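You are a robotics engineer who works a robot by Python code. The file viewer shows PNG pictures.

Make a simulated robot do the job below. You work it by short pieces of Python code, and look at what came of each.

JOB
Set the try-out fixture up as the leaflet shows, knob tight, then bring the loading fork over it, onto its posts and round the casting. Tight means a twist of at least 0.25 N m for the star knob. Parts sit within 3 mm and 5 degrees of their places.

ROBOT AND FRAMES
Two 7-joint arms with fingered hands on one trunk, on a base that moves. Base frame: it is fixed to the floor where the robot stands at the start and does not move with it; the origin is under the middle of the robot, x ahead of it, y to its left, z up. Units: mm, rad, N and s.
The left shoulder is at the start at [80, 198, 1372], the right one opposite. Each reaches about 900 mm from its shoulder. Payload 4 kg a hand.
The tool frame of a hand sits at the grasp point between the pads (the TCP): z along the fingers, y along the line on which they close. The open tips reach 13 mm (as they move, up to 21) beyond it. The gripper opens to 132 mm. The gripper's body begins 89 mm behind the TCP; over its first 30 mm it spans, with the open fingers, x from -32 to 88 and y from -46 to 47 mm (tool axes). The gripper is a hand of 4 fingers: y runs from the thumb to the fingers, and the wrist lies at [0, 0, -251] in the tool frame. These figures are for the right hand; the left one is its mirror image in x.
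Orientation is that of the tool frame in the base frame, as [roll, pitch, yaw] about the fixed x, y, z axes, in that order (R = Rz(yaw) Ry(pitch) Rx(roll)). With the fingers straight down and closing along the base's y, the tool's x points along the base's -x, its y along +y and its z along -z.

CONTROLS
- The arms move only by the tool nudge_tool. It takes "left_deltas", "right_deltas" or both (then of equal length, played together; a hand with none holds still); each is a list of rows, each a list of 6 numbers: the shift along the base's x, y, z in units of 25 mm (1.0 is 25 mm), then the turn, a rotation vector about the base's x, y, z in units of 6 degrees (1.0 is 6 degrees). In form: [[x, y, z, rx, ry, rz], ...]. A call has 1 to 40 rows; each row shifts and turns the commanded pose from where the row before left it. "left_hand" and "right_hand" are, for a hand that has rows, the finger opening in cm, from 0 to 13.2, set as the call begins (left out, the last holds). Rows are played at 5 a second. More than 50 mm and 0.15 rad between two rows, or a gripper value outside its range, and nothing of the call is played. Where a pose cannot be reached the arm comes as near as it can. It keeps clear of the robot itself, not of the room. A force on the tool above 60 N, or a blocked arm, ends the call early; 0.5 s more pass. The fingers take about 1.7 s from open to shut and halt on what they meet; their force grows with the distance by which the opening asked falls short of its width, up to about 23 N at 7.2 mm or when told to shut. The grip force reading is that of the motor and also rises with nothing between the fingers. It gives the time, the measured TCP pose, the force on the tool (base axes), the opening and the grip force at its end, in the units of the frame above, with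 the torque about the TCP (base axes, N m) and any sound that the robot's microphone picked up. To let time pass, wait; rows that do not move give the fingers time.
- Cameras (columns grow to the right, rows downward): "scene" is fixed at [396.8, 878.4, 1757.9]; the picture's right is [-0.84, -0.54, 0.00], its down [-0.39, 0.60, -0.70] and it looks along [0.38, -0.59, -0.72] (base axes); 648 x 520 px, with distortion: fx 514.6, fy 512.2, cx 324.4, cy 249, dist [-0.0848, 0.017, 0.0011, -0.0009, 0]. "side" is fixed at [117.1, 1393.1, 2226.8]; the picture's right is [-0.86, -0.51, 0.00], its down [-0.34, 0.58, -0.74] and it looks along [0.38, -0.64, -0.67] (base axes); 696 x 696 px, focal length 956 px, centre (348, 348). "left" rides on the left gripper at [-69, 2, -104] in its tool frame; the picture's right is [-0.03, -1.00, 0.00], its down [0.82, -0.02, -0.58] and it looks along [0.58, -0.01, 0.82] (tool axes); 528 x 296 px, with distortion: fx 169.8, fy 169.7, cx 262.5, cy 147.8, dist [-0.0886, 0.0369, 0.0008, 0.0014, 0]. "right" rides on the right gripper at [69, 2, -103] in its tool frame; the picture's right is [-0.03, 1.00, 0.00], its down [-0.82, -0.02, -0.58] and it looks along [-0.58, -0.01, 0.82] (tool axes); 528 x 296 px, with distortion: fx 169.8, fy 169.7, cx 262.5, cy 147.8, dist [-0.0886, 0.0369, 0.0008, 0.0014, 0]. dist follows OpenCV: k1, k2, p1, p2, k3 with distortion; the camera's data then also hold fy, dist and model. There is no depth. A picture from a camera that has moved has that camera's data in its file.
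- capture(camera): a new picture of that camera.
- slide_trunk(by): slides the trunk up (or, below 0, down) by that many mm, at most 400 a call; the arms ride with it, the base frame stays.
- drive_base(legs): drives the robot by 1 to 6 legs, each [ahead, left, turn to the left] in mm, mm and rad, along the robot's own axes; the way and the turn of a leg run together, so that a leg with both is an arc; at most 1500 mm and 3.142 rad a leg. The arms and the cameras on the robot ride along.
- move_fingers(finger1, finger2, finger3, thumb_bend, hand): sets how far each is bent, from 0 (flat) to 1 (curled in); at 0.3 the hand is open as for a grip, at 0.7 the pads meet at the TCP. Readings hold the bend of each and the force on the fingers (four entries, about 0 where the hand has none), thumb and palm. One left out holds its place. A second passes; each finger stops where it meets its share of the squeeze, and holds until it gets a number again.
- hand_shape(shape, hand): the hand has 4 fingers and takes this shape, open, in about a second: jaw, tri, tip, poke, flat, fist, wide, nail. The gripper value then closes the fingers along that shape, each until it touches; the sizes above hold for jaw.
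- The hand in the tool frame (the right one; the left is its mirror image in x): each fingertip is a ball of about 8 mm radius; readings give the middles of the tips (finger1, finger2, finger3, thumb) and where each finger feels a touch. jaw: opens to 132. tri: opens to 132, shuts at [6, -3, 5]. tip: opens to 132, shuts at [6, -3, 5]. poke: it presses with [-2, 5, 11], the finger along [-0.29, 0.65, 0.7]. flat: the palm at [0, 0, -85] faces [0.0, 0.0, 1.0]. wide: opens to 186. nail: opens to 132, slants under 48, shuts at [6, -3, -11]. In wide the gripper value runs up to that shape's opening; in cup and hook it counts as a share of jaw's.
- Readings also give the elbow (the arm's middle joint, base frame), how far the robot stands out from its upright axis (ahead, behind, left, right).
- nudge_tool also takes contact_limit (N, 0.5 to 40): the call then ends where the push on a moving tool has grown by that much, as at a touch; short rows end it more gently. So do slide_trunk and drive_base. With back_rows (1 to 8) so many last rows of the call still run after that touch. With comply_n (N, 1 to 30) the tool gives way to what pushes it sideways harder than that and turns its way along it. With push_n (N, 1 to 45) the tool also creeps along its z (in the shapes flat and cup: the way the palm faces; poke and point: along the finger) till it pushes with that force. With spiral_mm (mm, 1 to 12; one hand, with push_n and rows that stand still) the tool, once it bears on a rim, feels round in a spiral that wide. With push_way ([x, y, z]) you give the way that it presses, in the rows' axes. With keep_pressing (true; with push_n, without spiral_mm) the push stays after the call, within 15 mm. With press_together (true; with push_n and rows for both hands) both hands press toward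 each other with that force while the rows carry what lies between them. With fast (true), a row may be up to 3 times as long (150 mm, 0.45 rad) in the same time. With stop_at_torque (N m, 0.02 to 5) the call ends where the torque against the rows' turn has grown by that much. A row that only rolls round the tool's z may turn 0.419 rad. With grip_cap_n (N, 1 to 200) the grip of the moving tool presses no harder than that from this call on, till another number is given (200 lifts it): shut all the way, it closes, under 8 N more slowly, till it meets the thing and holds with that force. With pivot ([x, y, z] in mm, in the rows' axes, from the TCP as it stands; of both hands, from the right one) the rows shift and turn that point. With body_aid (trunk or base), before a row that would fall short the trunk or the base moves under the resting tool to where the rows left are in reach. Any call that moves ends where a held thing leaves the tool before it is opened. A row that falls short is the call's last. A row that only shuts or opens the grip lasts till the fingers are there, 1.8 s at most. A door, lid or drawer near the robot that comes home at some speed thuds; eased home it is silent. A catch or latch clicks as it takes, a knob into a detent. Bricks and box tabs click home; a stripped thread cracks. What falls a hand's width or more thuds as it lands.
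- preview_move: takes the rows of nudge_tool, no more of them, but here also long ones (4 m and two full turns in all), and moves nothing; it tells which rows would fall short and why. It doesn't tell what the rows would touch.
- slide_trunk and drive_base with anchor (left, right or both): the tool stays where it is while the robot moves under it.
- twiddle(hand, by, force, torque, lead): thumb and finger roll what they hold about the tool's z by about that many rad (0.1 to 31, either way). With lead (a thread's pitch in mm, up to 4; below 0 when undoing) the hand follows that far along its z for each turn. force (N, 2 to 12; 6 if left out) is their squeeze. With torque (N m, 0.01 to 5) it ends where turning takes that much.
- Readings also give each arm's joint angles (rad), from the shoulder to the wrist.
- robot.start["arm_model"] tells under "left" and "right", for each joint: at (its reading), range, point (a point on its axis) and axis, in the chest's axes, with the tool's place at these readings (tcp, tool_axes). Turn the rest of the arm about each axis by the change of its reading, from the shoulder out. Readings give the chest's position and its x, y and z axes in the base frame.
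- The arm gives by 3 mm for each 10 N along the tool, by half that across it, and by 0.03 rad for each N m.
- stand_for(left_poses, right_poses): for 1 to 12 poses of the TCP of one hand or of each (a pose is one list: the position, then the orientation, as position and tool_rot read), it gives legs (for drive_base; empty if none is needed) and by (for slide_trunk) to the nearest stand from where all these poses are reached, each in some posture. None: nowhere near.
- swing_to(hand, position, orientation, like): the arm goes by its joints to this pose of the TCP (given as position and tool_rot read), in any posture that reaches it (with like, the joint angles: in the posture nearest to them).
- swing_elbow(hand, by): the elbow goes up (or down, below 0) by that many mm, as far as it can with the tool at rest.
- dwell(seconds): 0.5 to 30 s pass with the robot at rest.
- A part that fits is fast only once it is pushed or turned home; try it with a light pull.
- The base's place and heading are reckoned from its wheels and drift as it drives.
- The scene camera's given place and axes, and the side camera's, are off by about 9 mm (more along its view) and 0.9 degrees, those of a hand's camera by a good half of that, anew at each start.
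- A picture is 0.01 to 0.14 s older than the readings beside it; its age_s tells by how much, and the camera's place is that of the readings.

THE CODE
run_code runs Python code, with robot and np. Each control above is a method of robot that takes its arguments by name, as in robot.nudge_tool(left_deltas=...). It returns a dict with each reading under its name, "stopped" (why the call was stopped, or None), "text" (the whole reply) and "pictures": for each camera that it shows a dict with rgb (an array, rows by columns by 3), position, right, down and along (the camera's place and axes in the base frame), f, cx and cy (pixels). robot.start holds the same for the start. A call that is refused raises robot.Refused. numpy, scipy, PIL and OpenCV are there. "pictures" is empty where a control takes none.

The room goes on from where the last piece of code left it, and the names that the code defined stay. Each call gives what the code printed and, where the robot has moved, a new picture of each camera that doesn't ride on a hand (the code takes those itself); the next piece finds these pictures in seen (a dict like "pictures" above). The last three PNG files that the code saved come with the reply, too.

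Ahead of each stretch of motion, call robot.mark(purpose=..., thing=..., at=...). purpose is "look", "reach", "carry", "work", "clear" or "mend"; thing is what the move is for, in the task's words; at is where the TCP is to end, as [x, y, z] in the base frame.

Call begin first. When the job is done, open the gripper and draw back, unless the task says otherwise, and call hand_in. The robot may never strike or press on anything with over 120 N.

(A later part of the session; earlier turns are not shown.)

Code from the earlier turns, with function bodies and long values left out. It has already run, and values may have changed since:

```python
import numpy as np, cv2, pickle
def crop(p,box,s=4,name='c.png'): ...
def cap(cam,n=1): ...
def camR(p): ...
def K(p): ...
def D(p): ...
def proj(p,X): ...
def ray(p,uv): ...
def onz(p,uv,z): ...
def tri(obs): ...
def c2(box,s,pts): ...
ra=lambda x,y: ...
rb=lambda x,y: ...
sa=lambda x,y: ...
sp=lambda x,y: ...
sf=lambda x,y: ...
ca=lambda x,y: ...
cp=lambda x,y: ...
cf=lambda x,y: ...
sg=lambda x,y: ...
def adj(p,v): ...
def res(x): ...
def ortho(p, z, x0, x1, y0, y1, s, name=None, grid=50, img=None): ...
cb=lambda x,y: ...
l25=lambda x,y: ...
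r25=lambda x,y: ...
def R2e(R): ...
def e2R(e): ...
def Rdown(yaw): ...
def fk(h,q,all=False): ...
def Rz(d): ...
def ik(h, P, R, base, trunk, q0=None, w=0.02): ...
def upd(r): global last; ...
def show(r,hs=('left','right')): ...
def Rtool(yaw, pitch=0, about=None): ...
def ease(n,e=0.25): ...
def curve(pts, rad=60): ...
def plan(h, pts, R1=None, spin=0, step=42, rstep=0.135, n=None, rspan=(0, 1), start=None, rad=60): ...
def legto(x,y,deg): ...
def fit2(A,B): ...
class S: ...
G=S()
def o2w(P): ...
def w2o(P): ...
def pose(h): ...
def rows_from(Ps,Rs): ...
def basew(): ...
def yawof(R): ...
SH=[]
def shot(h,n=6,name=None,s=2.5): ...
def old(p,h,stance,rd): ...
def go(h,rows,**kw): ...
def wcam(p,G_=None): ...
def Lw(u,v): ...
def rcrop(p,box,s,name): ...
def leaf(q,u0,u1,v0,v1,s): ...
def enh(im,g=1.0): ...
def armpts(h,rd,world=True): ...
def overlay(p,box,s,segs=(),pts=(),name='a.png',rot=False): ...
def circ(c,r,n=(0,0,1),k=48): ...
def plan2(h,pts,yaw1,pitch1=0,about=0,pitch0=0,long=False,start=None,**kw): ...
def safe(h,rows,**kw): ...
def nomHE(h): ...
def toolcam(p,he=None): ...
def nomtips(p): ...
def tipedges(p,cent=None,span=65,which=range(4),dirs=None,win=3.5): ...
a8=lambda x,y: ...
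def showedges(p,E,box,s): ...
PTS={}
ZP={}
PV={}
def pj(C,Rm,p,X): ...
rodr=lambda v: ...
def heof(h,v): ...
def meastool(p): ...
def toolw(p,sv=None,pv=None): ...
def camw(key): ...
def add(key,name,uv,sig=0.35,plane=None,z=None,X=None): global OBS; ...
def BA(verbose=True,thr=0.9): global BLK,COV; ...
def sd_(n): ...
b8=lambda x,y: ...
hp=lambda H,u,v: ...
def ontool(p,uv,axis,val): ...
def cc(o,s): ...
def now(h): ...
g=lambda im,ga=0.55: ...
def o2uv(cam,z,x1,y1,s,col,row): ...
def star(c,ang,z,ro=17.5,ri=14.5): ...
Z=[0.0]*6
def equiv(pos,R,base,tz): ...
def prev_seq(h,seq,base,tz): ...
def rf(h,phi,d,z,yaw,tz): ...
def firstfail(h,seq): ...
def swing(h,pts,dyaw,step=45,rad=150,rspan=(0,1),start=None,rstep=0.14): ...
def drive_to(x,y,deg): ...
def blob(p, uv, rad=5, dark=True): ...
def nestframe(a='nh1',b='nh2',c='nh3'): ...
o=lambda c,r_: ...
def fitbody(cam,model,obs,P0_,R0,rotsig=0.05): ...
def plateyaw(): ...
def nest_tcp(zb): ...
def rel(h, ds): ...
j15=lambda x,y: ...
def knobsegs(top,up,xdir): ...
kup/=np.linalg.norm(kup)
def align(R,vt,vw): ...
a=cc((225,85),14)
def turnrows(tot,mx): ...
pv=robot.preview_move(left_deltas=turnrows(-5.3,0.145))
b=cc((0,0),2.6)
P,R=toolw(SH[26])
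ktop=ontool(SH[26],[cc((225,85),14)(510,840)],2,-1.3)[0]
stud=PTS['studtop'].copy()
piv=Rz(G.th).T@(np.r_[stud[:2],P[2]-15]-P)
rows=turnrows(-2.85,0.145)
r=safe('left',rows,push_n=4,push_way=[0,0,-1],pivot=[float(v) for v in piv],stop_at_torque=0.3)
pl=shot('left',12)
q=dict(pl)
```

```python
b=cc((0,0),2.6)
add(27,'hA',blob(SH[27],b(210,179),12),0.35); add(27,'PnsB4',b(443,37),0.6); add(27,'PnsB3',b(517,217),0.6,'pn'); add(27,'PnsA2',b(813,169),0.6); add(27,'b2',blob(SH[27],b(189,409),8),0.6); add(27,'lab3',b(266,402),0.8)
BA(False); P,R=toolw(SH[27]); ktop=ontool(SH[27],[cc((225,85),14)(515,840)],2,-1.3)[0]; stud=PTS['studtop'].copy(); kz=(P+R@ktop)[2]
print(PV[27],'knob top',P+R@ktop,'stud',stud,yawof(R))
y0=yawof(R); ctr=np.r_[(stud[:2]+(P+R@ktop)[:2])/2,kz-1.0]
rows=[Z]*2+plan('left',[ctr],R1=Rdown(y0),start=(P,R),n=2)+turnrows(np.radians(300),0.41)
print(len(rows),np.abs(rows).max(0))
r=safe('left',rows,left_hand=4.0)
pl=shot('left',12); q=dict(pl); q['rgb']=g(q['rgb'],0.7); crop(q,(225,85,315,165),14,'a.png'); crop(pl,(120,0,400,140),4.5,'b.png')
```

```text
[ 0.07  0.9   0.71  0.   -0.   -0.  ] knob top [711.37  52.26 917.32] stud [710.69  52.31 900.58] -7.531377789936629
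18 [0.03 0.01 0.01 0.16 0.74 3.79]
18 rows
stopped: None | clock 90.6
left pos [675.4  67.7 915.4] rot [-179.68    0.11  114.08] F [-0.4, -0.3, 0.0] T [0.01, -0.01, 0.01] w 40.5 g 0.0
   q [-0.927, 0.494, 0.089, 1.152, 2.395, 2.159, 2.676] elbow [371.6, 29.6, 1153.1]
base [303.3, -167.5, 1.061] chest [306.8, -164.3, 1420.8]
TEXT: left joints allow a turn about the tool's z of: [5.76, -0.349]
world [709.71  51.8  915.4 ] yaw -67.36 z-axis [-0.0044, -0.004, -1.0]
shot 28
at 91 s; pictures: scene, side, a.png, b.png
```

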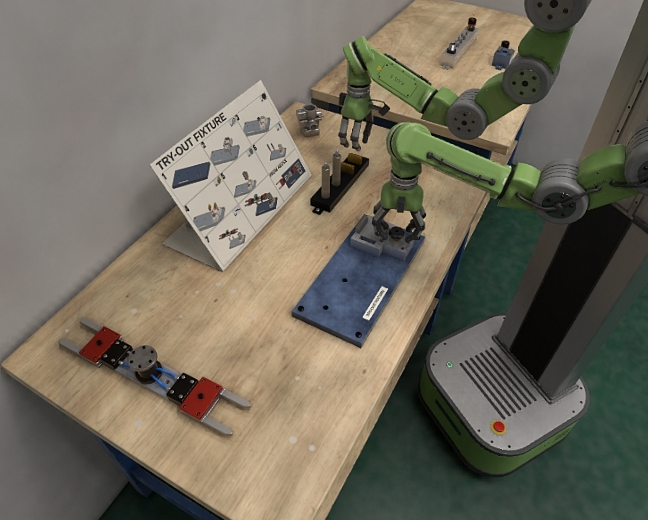

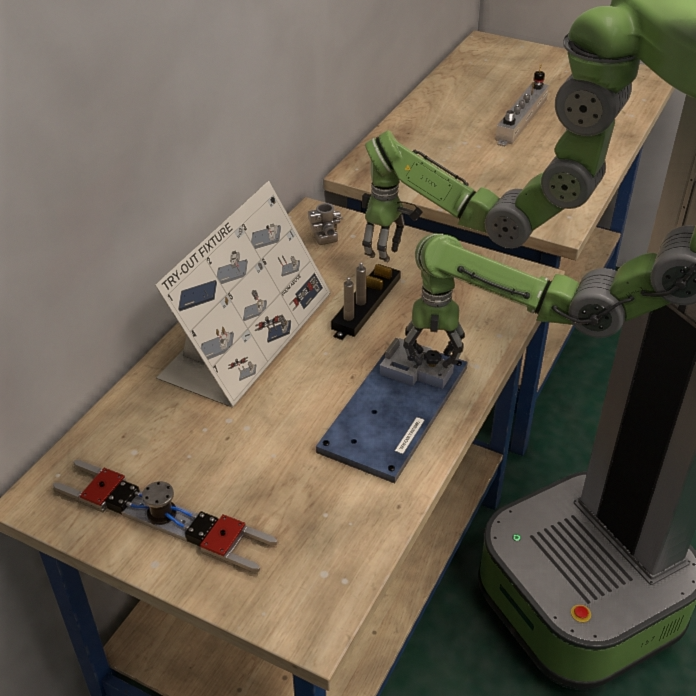

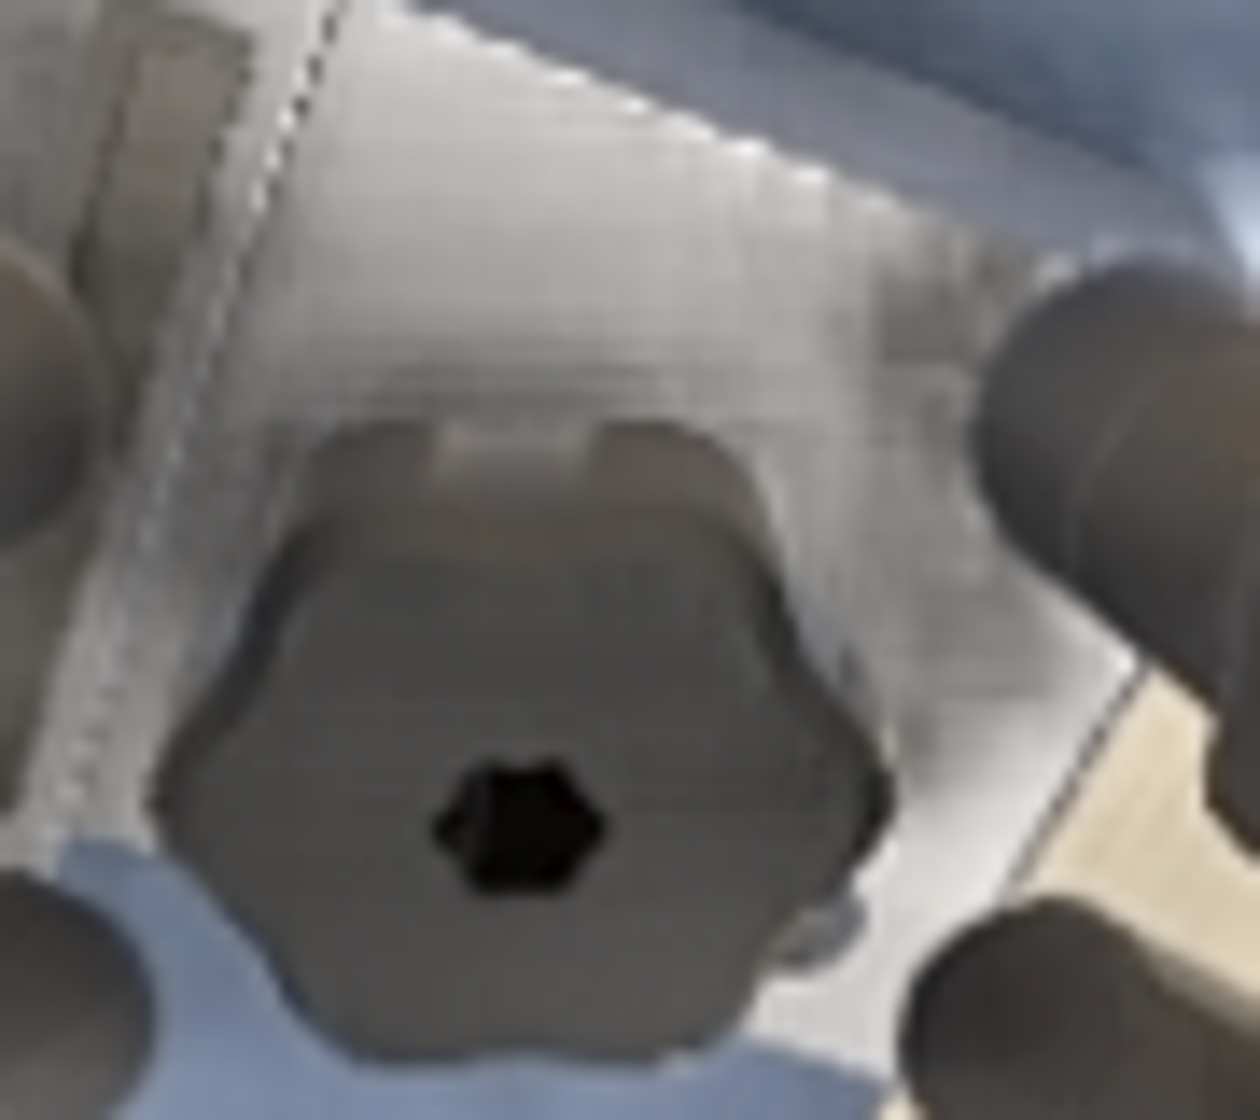

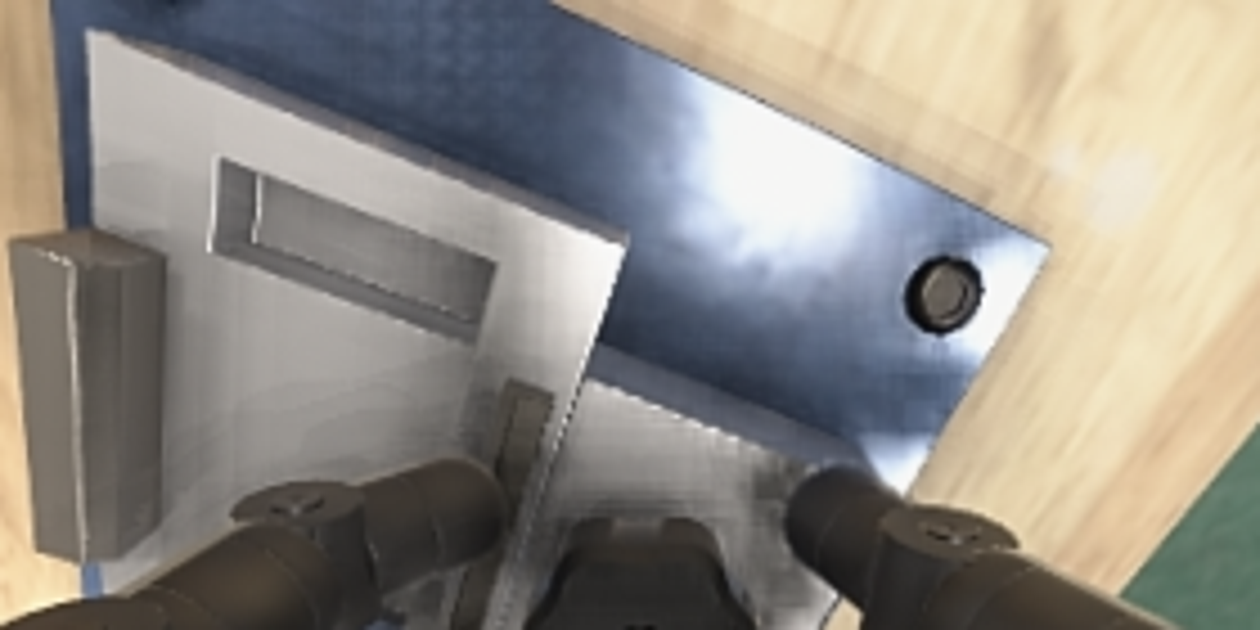

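```python
b=cc((120,0),4.5)
for n,uv in {'b4':b(944,294),'pc4':b(1053,246),'Pnw1':b(628,244),'Pnw4':b(86,30),'PnsA4':b(210,252),'PnsA3':b(476,345),'PnsA2':b(497,263),'PnsA1':b(218,156)}.items(): add(28,n,uv,0.4)
BA(False); P,R=toolw(SH[28]); stud=PTS['studtop'].copy()
d=ray(camw(28),[cc((225,85),14)(519,829)])[0]; c0=camw(28)['position']; t=((stud-c0)[:2]@d[:2])/(d[:2]@d[:2]); X=c0+t*d; print('knob top on the stud axis',X,'TCP',P,'in tool',R.T@(X-P))
r=go('left',[Z],left_hand=0,grip_cap_n=9); print(r['left_finger forces'],r['left_fingertips'])
rows=turnrows(-np.radians(300),0.27)
r=safe('left',rows,push_n=3,push_way=[0,0,-1],stop_at_torque=0.15); print(r['left_finger forces'])
pl=shot('left',12); q=dict(pl); q['rgb']=g(q['rgb'],0.7); crop(q,(225,85,315,165),14,'a.png')
```

```text
knob top on the stud axis [710.56  52.37 916.5 ] TCP [710.31  51.77 914.91] in tool [ 0.46  0.46 -1.6 ]
stopped: None | clock 92.3
left pos [675.3  67.5 915.1] rot [-179.68    0.11  114.08] F [0.7, 0.6, -0.4] T [0.0, -0.01, 0.0] w 16.2 g 9.2
   q [-0.929, 0.494, 0.089, 1.15, 2.395, 2.159, 2.676] elbow [371.6, 29.6, 1153.1]
base [303.3, -167.5, 1.061] chest [306.7, -164.4, 1420.8]
TEXT: left joints allow a turn about the tool's z of: [5.76, -0.349]
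world [709.44  51.72 915.1 ] yaw -67.37 z-axis [-0.0044, -0.004, -1.0]
[4.2, 4.6, 3.4, 0.0, 4.8, 0.1] [[-17.9, 16.7, 4.9], [18.0, 15.9, 5.2], [18.0, -15.8, 4.0], [-18.0, -13.7, 4.8]]
21 rows
stopped: None | clock 97.0
left pos [677.4  67.4 912.5] rot [-179.91    0.11  173.55] F [1.9, 1.0, 2.0] T [-0.04, -0.02, 0.01] w 16.3 g 9.5
   q [-0.929, 0.316, 0.52, 0.819, 2.468, 2.026, -2.492] elbow [368.7, 27.0, 1174.5]
base [303.3, -167.5, 1.061] chest [306.8, -164.4, 1420.8]
TEXT: left joints allow a turn about the tool's z of: [0.524, -5.411]
world [711.54  51.57 912.5 ] yaw -7.9 z-axis [0.0018, -0.0019, -1.0]
[8.5, 8.4, 7.5, 0.0, 8.2, 0.1]
shot 29
at 97 s; pictures: scene, side, a.png
```

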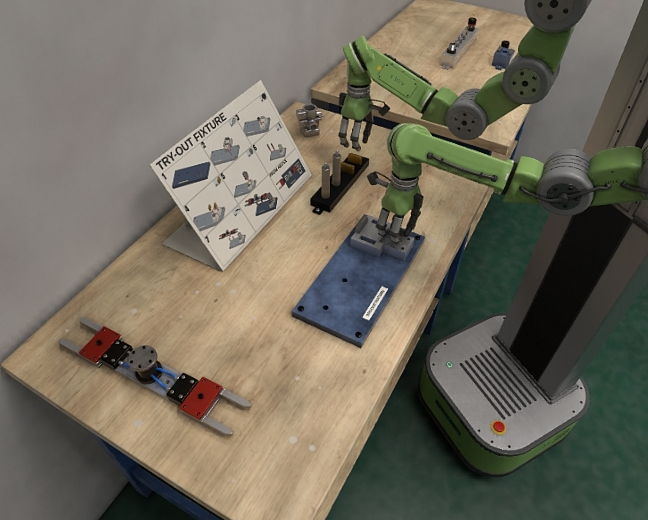

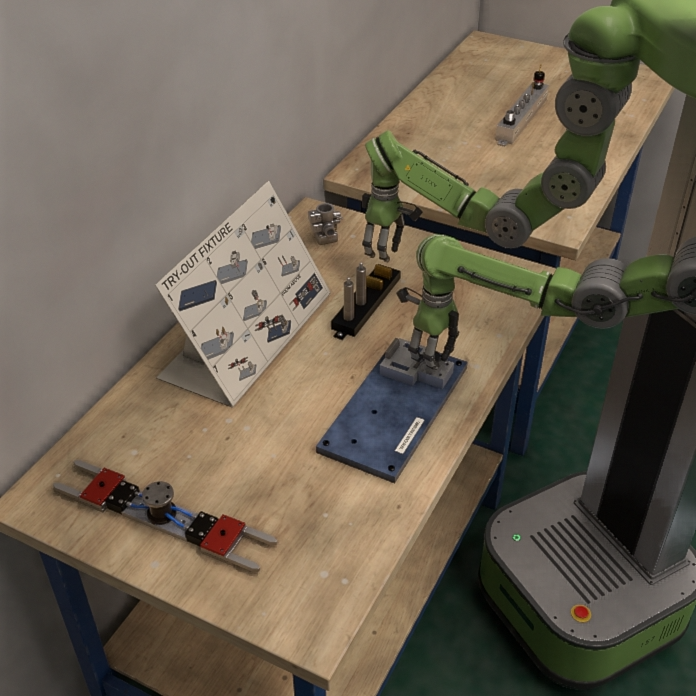

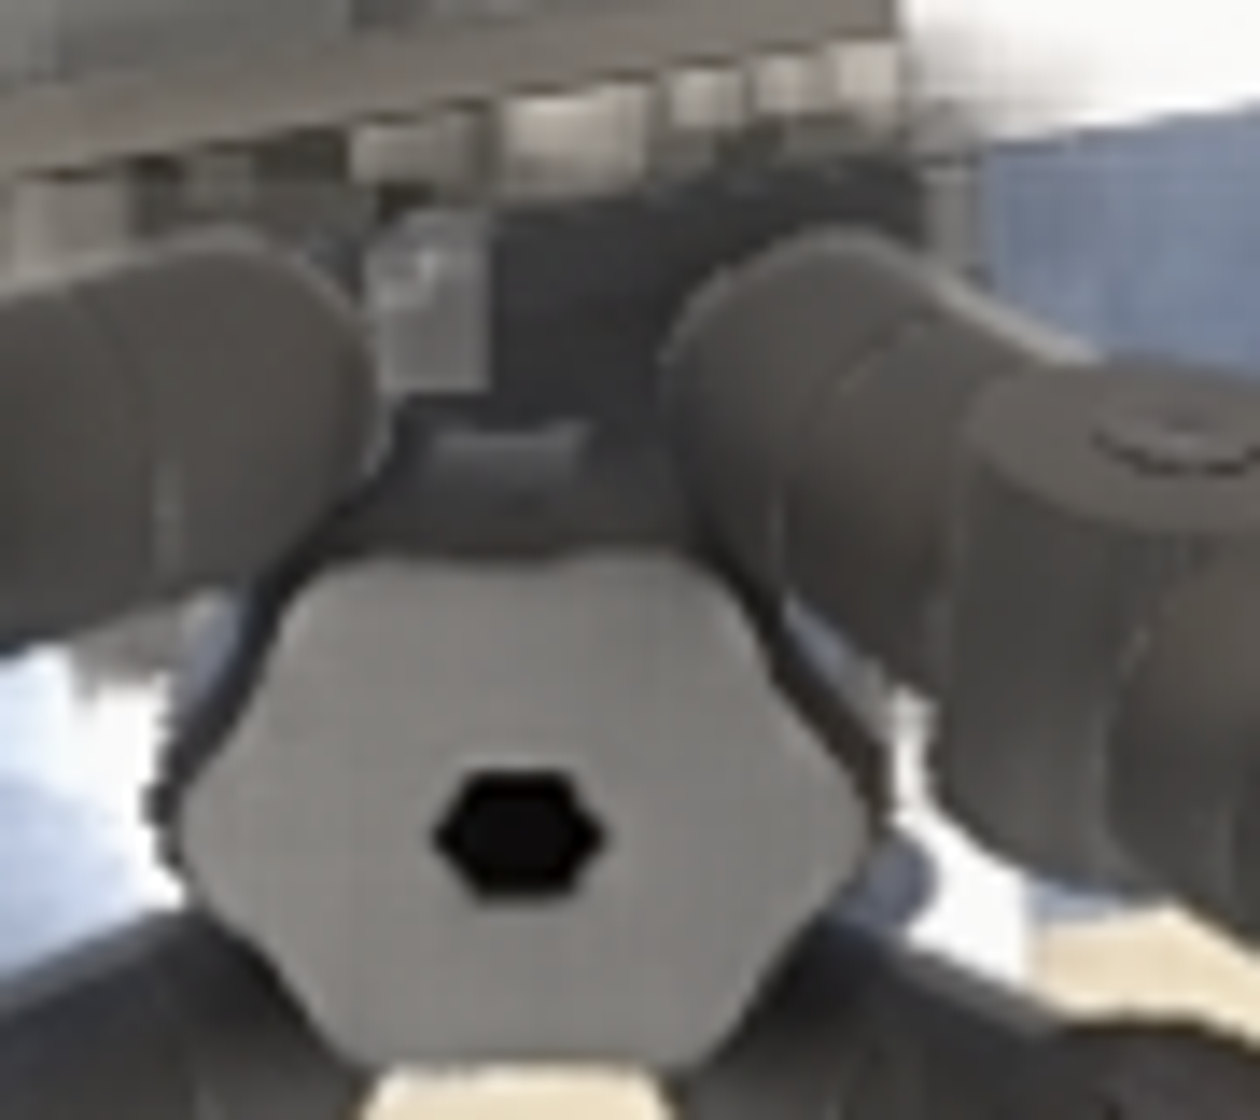

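```python
r=safe('left',[Z]*2+turnrows(np.radians(300),0.41),left_hand=4.0)
pl=shot('left',12); q=dict(pl); q['rgb']=g(q['rgb'],0.7); crop(q,(225,85,315,165),14,'a.png'); crop(pl,(120,0,400,140),4.5,'b.png')
```

```text
16 rows
stopped: None | clock 101.7
left pos [673.9  68.  913.1] rot [-179.74   -0.06  114.48] F [0.1, -0.3, -0.1] T [0.0, 0.05, 0.02] w 41.8 g 0.1
   q [-0.93, 0.478, 0.117, 1.127, 2.402, 2.138, 2.697] elbow [369.9, 29.1, 1155.1]
base [303.3, -167.5, 1.061] chest [306.6, -164.3, 1420.8]
TEXT: left joints allow a turn about the tool's z of: [5.76, -0.175]
world [708.05  52.26 913.1 ] yaw -66.97 z-axis [-0.0046, -0.0009, -1.0]
shot 30
at 102 s; pictures: scene, side, a.png, b.png
```

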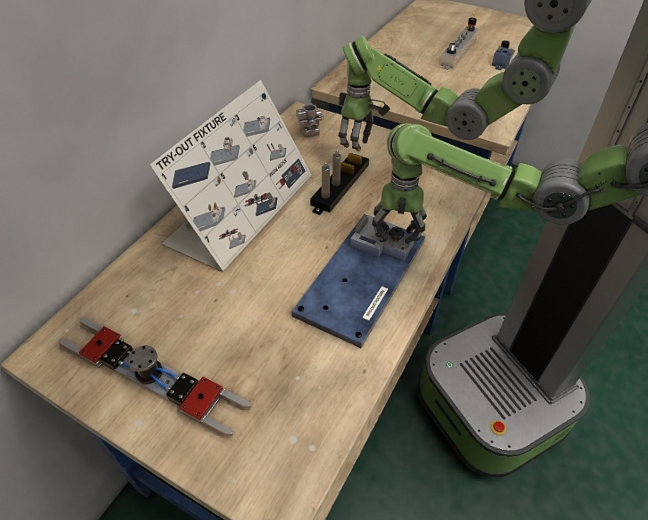

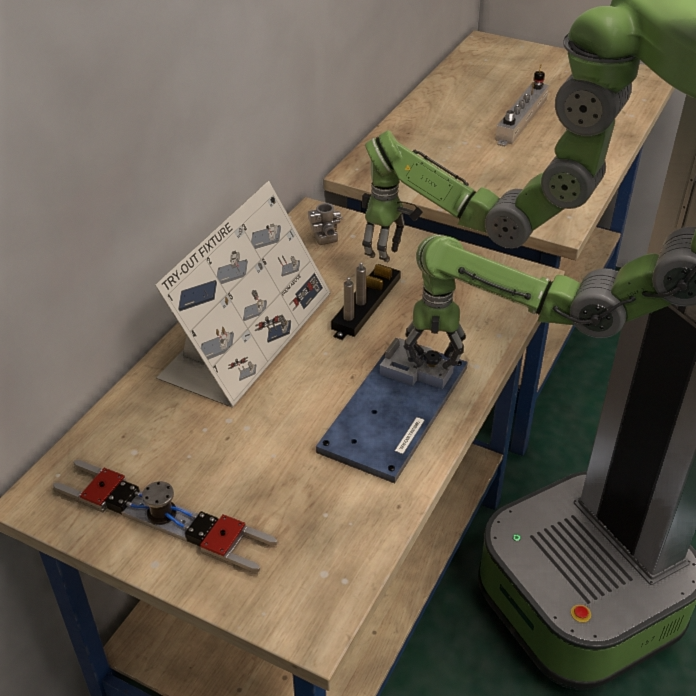

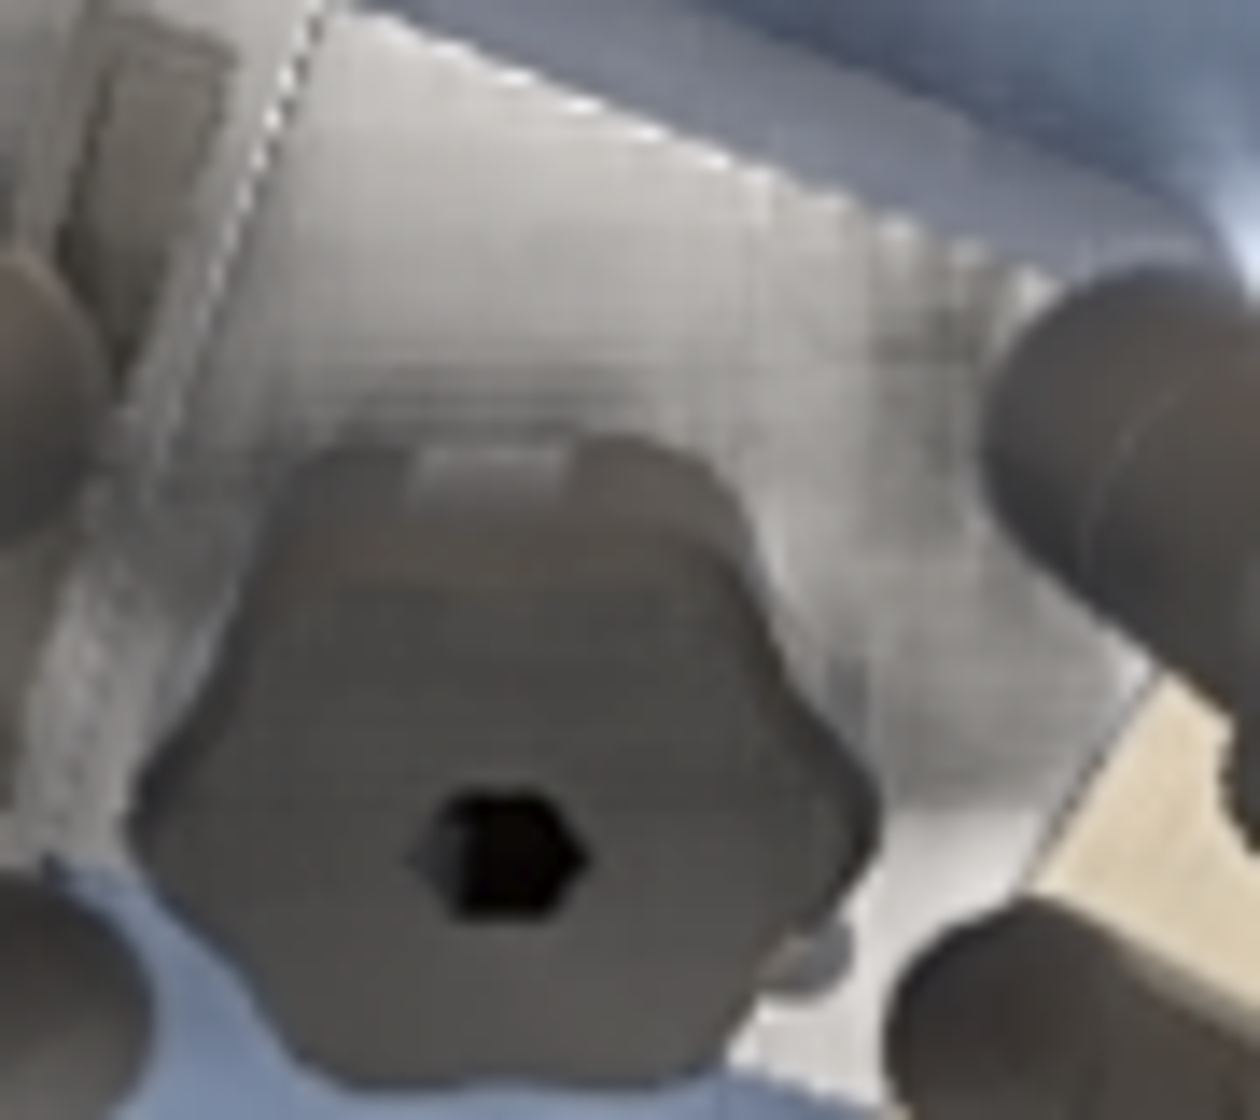

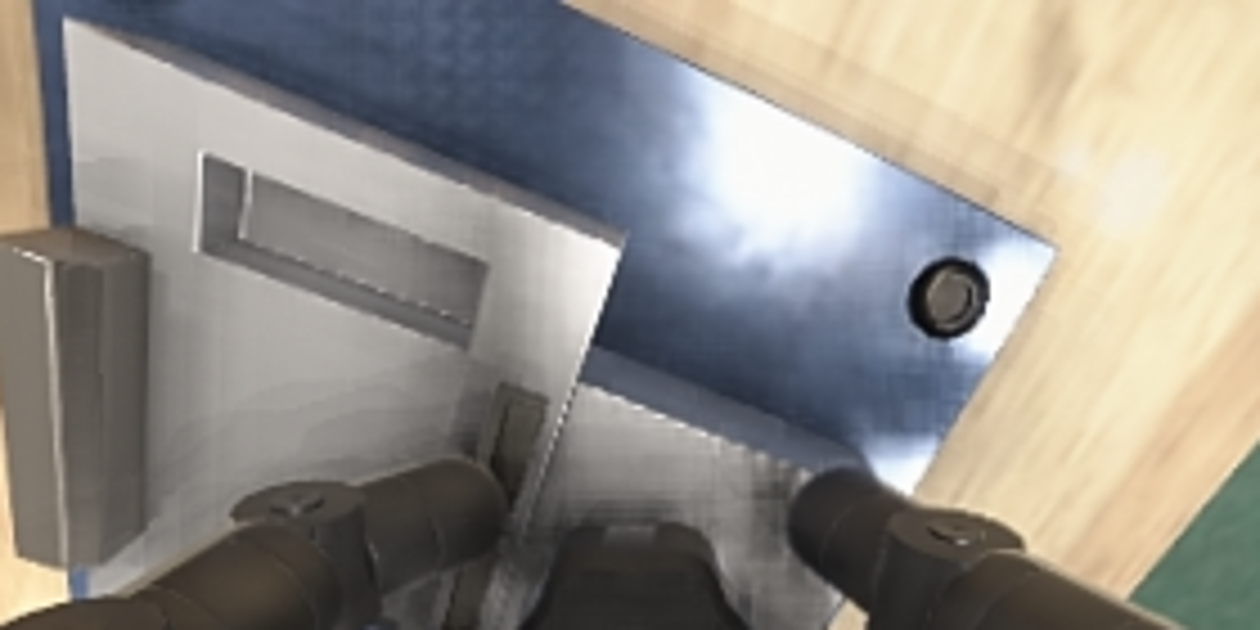

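```python
b=cc((120,0),4.5)
for n,uv in {'b4':b(949,297),'pc4':b(1059,249),'Pnw1':b(624,246),'Pnw4':b(64,18),'PnsA4':b(197,251),'PnsA3':b(468,350),'PnsA2':b(489,265),'PnsA1':b(203,151)}.items(): add(30,n,uv,0.4)
BA(False); P,R=toolw(SH[30]); stud=PTS['studtop'].copy()
def onaxis(k,uv,ax):
    d=ray(camw(k),[uv])[0]; c0=camw(k)['position']; t=((ax-c0)[:2]@d[:2])/(d[:2]@d[:2]); return c0+t*d
X=onaxis(30,cc((225,85),14)(500,857),stud); print('knob top',X,'TCP',P,'in tool',R.T@(X-P),'nest top',ZP['pn'])
d=X-P; d[2]=(X[2]-1.2)-P[2]
r=go('left',rel('left',[d])+[Z],left_hand=0,grip_cap_n=9); print(r['left_finger forces'],r['left_fingertips'])
rows=turnrows(-np.radians(300),0.2)
r=safe('left',rows,push_n=2,push_way=[0,0,-1],stop_at_torque=0.15); print(r['left_finger forces'])
pl=shot('left',12); q=dict(pl); q['rgb']=g(q['rgb'],0.7); crop(q,(225,85,315,165),14,'a.png')
```

```text
knob top [710.56  52.43 915.96] TCP [709.5   51.47 911.95] in tool [ 0.47  1.33 -4.02] nest top 887.4306583830039
stopped: None | clock 102.6
left pos [676.1  68.6 914.2] rot [-179.79   -0.11  114.25] F [-0.4, -0.9, -0.7] T [0.05, -0.01, 0.01] w 27.2 g 0.1
   q [-0.929, 0.48, 0.122, 1.127, 2.396, 2.149, 2.686] elbow [370.7, 28.1, 1153.8]
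base [303.3, -167.5, 1.061] chest [306.8, -164.3, 1420.8]
TEXT: left joints allow a turn about the tool's z of: [5.76, -0.175]
world [710.27  52.85 914.2 ] yaw -67.2 z-axis [-0.0041, 0.0005, -1.0]
[0.1, 0.0, 0.1, 0.0, 0.1, 0.1] [[-17.4, 20.7, 4.8], [17.9, 20.9, 5.4], [17.2, -20.0, 4.8], [-18.5, -19.7, 4.8]]
28 rows
stopped: None | clock 108.7
left pos [676.6  68.3 912.2] rot [-179.91   -0.17  173.72] F [0.6, 2.7, 3.2] T [0.06, -0.01, 0.02] w 17.0 g 9.5
   q [-0.93, 0.311, 0.557, 0.77, 2.478, 2.005, -2.478] elbow [368.0, 25.7, 1182.3]
base [303.3, -167.5, 1.061] chest [306.6, -163.9, 1420.8]
TEXT: left joints allow a turn about the tool's z of: [0.524, -5.411]
world [710.76  52.53 912.2 ] yaw -7.73 z-axis [-0.0032, -0.0012, -1.0]
[9.5, 9.7, 8.4, 0.0, 7.0, 0.1]
shot 31
at 109 s; pictures: scene, side, a.png
```

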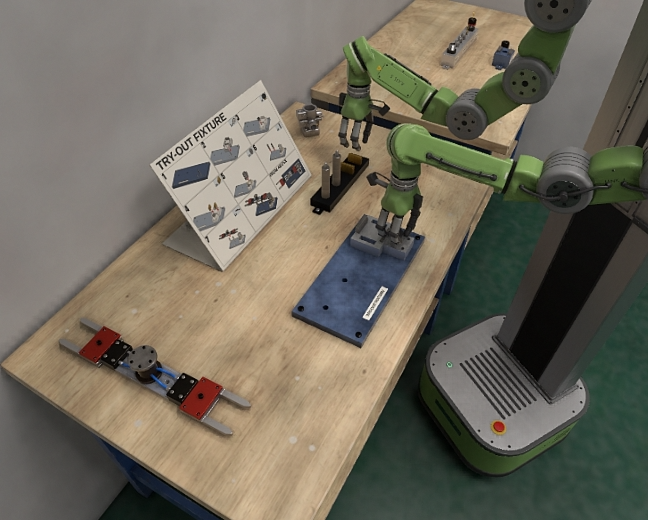

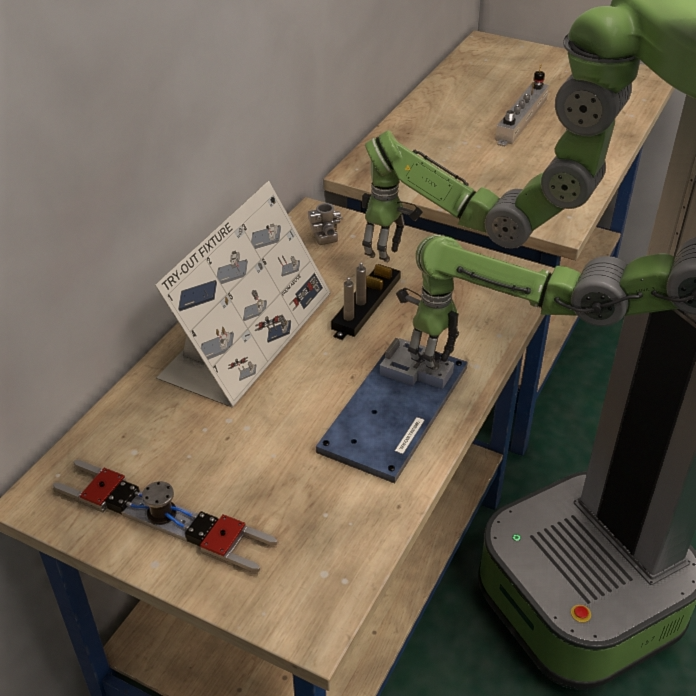

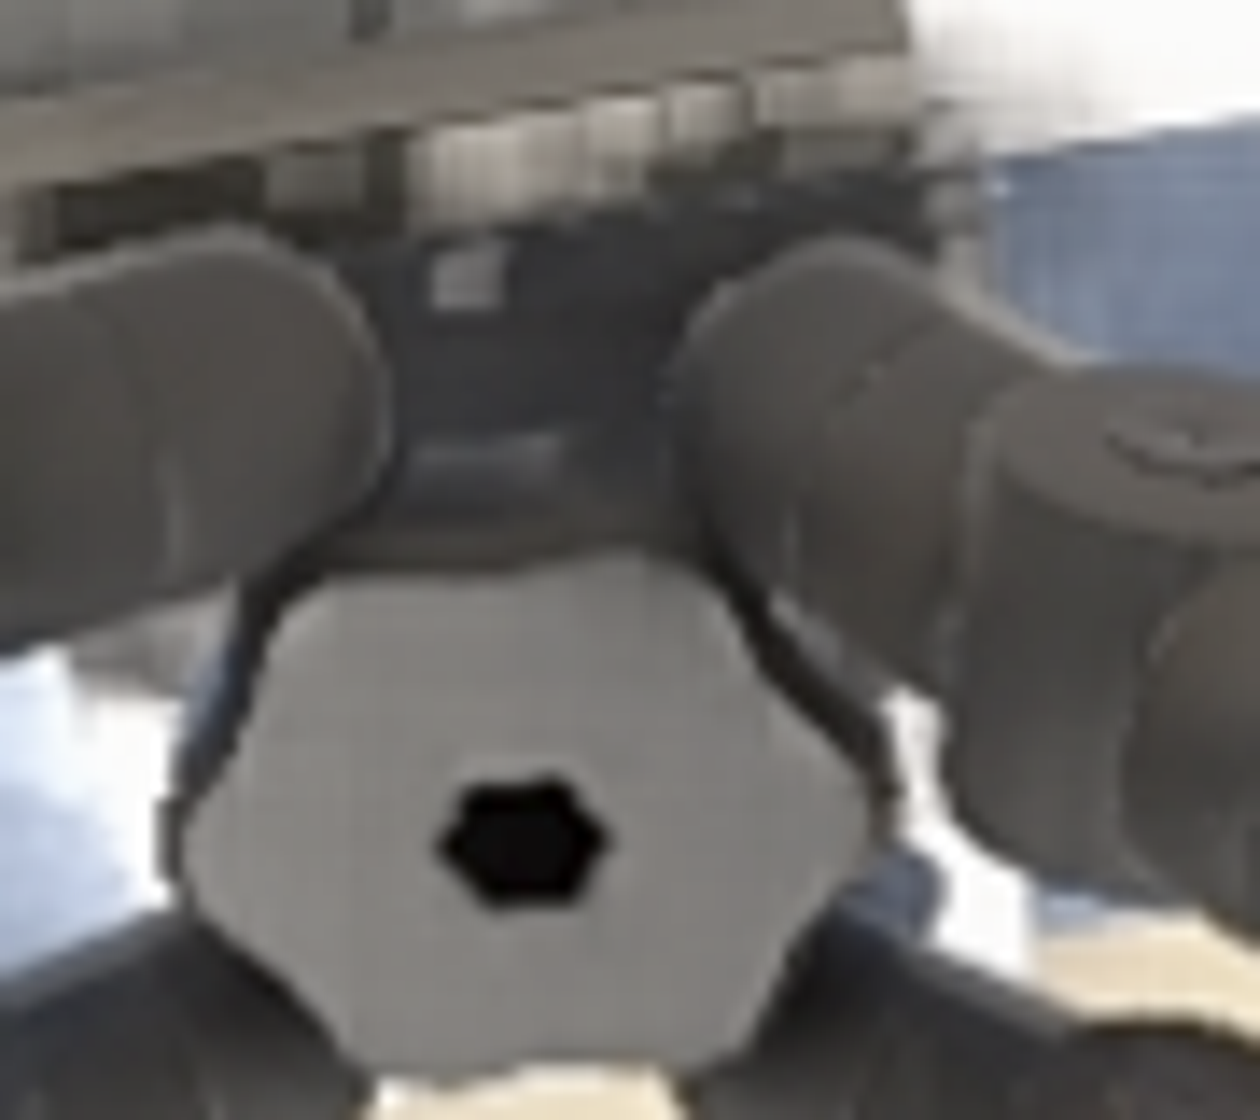

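```python
r=safe('left',[Z]*2+turnrows(np.radians(304),0.41),left_hand=3.8)
pl=shot('left',16); q=dict(pl); q['rgb']=g(q['rgb'],0.7); crop(q,(225,85,315,165),14,'a.png'); crop(pl,(120,0,400,140),4.5,'b.png')
```

```text
16 rows
stopped: None | clock 113.1
left pos [677.1  69.6 912. ] rot [-179.62   -0.11  118.09] F [-0.4, -0.4, -0.1] T [0.0, -0.03, 0.01] w 38.1 g 0.0
   q [-0.929, 0.482, 0.129, 1.103, 2.407, 2.131, 2.763] elbow [370.7, 27.6, 1157.6]
base [303.3, -167.5, 1.061] chest [306.9, -164.3, 1420.8]
TEXT: left joints allow a turn about the tool's z of: [5.934, -0.175]
world [711.3   53.82 912.  ] yaw -63.36 z-axis [-0.0068, -0.0012, -1.0]
shot 32
at 113 s; pictures: scene, side, a.png, b.png
```

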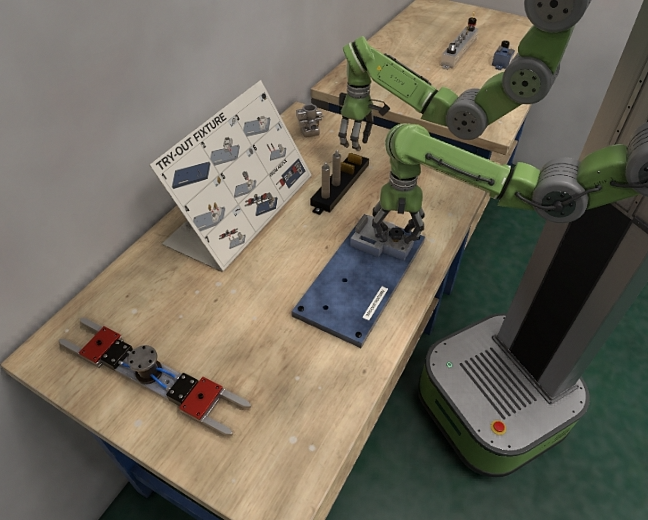

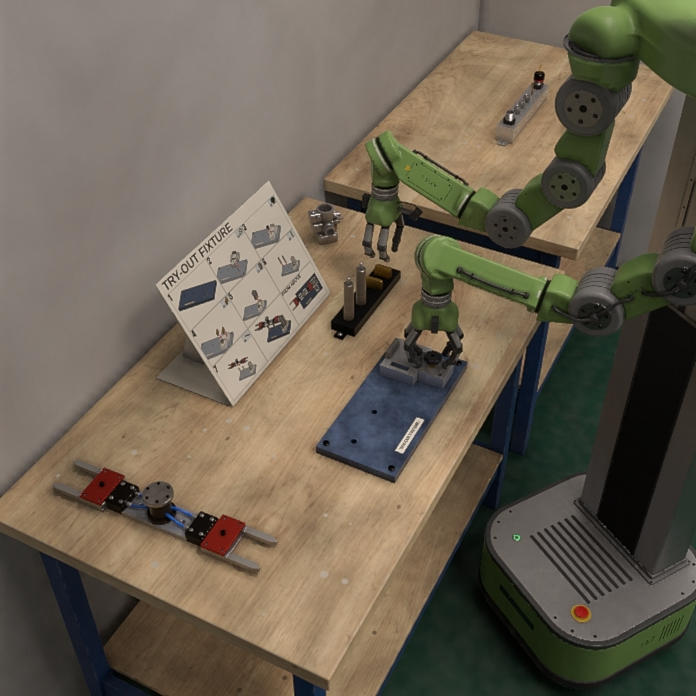

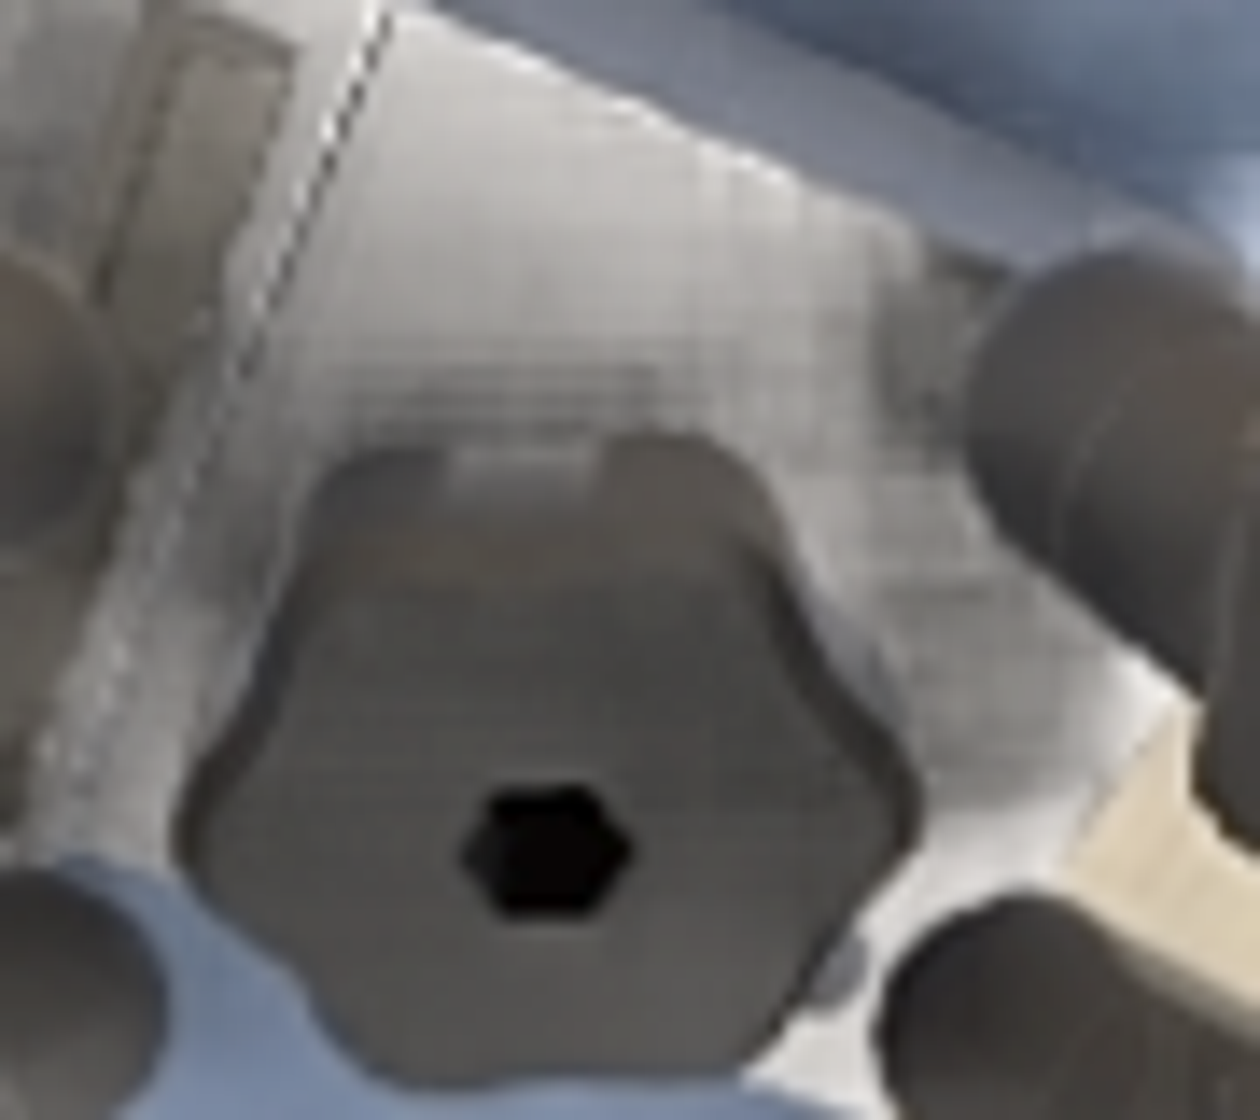

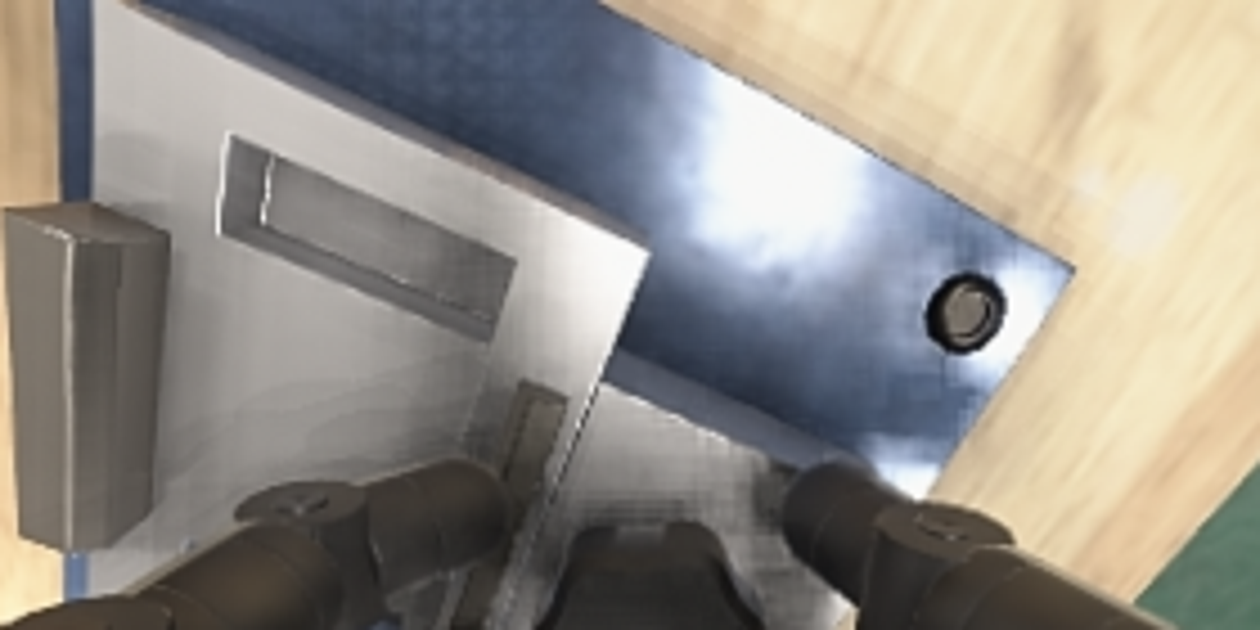

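```python
for n,uv in {'b4':b(966,313),'pc4':b(1076,269),'Pnw1':b(650,253),'PnsA4':b(220,235),'PnsA3':b(490,344),'PnsA2':b(517,261),'PnsA1':b(230,131)}.items(): add(32,n,uv,0.4)
BA(False); stud=PTS['studtop'].copy(); a=cc((225,85),14)
for k,uv in ((28,(519,829)),(30,(500,857)),(32,(547,852))):
    P,R=toolw(SH[k]); X=onaxis(k,a(*uv),stud); print(k,X,'TCP',P,'in tool',R.T@(X-P),PV[k][:3])
print(ZP['pn'],ZP['knz']-ZP['t'])
```

```text
28 [710.53  52.45 916.76] TCP [710.24  51.92 915.07] in tool [ 0.38  0.46 -1.69] [-0.13  0.94  0.36]
30 [710.56  52.46 916.06] TCP [709.47  51.59 911.95] in tool [ 0.39  1.33 -4.11] [ 0.4   0.21 -0.79]
32 [709.61  51.97 913.88] TCP [710.93  51.32 911.45] in tool [ 1.17 -0.91 -2.43] [-0.62 -0.83 -0.  ]
887.4147671840194 25.75338143227907
at 113 s; pictures: none, as the robot has not moved
```

```python
P,R=toolw(SH[32]); d=R@np.array([0.7,-0.9,-1.0])
r=go('left',rel('left',[d])+[Z]*5,left_hand=0,grip_cap_n=9); print(r['left_finger forces'],r['left_fingertips'])
rows=turnrows(-np.radians(305),0.2)
r=safe('left',rows,push_n=2,push_way=[0,0,-1],stop_at_torque=0.15); print(r['left_finger forces'])
pl=shot('left',12); q=dict(pl); q['rgb']=g(q['rgb'],0.7); crop(q,(225,85,315,165),14,'a.png')
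```

```text
stopped: None | clock 114.7
left pos [675.9  68.8 911.8] rot [-179.56   -0.11  117.8 ] F [0.3, 0.4, -0.3] T [0.0, -0.01, 0.02] w 12.9 g 6.3
   q [-0.929, 0.476, 0.131, 1.108, 2.405, 2.135, 2.756] elbow [369.8, 29.1, 1158.2]
base [303.3, -167.5, 1.061] chest [307.0, -164.3, 1420.7]
TEXT: left joints allow a turn about the tool's z of: [5.934, -0.175]
world [710.01  53.04 911.8 ] yaw -63.65 z-axis [-0.0077, -0.0016, -1.0]
[7.8, 8.2, 7.4, 0.1, 9.2, 0.1] [[-18.1, 15.1, 5.2], [18.8, 14.8, 5.2], [18.2, -15.1, 5.7], [-19.7, -14.3, 4.9]]
29 rows
stopped: None | clock 121.0
left pos [675.3  68.9 909.5] rot [-179.91   -0.11  172.92] F [-1.5, 1.7, 1.3] T [0.02, -0.01, 0.02] w 13.5 g 8.4
   q [-0.929, 0.305, 0.571, 0.747, 2.487, 1.988, -2.484] elbow [369.3, 29.2, 1181.8]
base [303.3, -167.5, 1.061] chest [306.8, -165.6, 1422.0]
TEXT: left joints allow a turn about the tool's z of: [0.524, -5.411]
world [709.41  53.15 909.5 ] yaw -8.53 z-axis [-0.0022, -0.0013, -1.0]
[7.1, 10.1, 7.6, 0.1, 9.5, 0.0]
shot 33
at 121 s; pictures: scene, side, a.png
```

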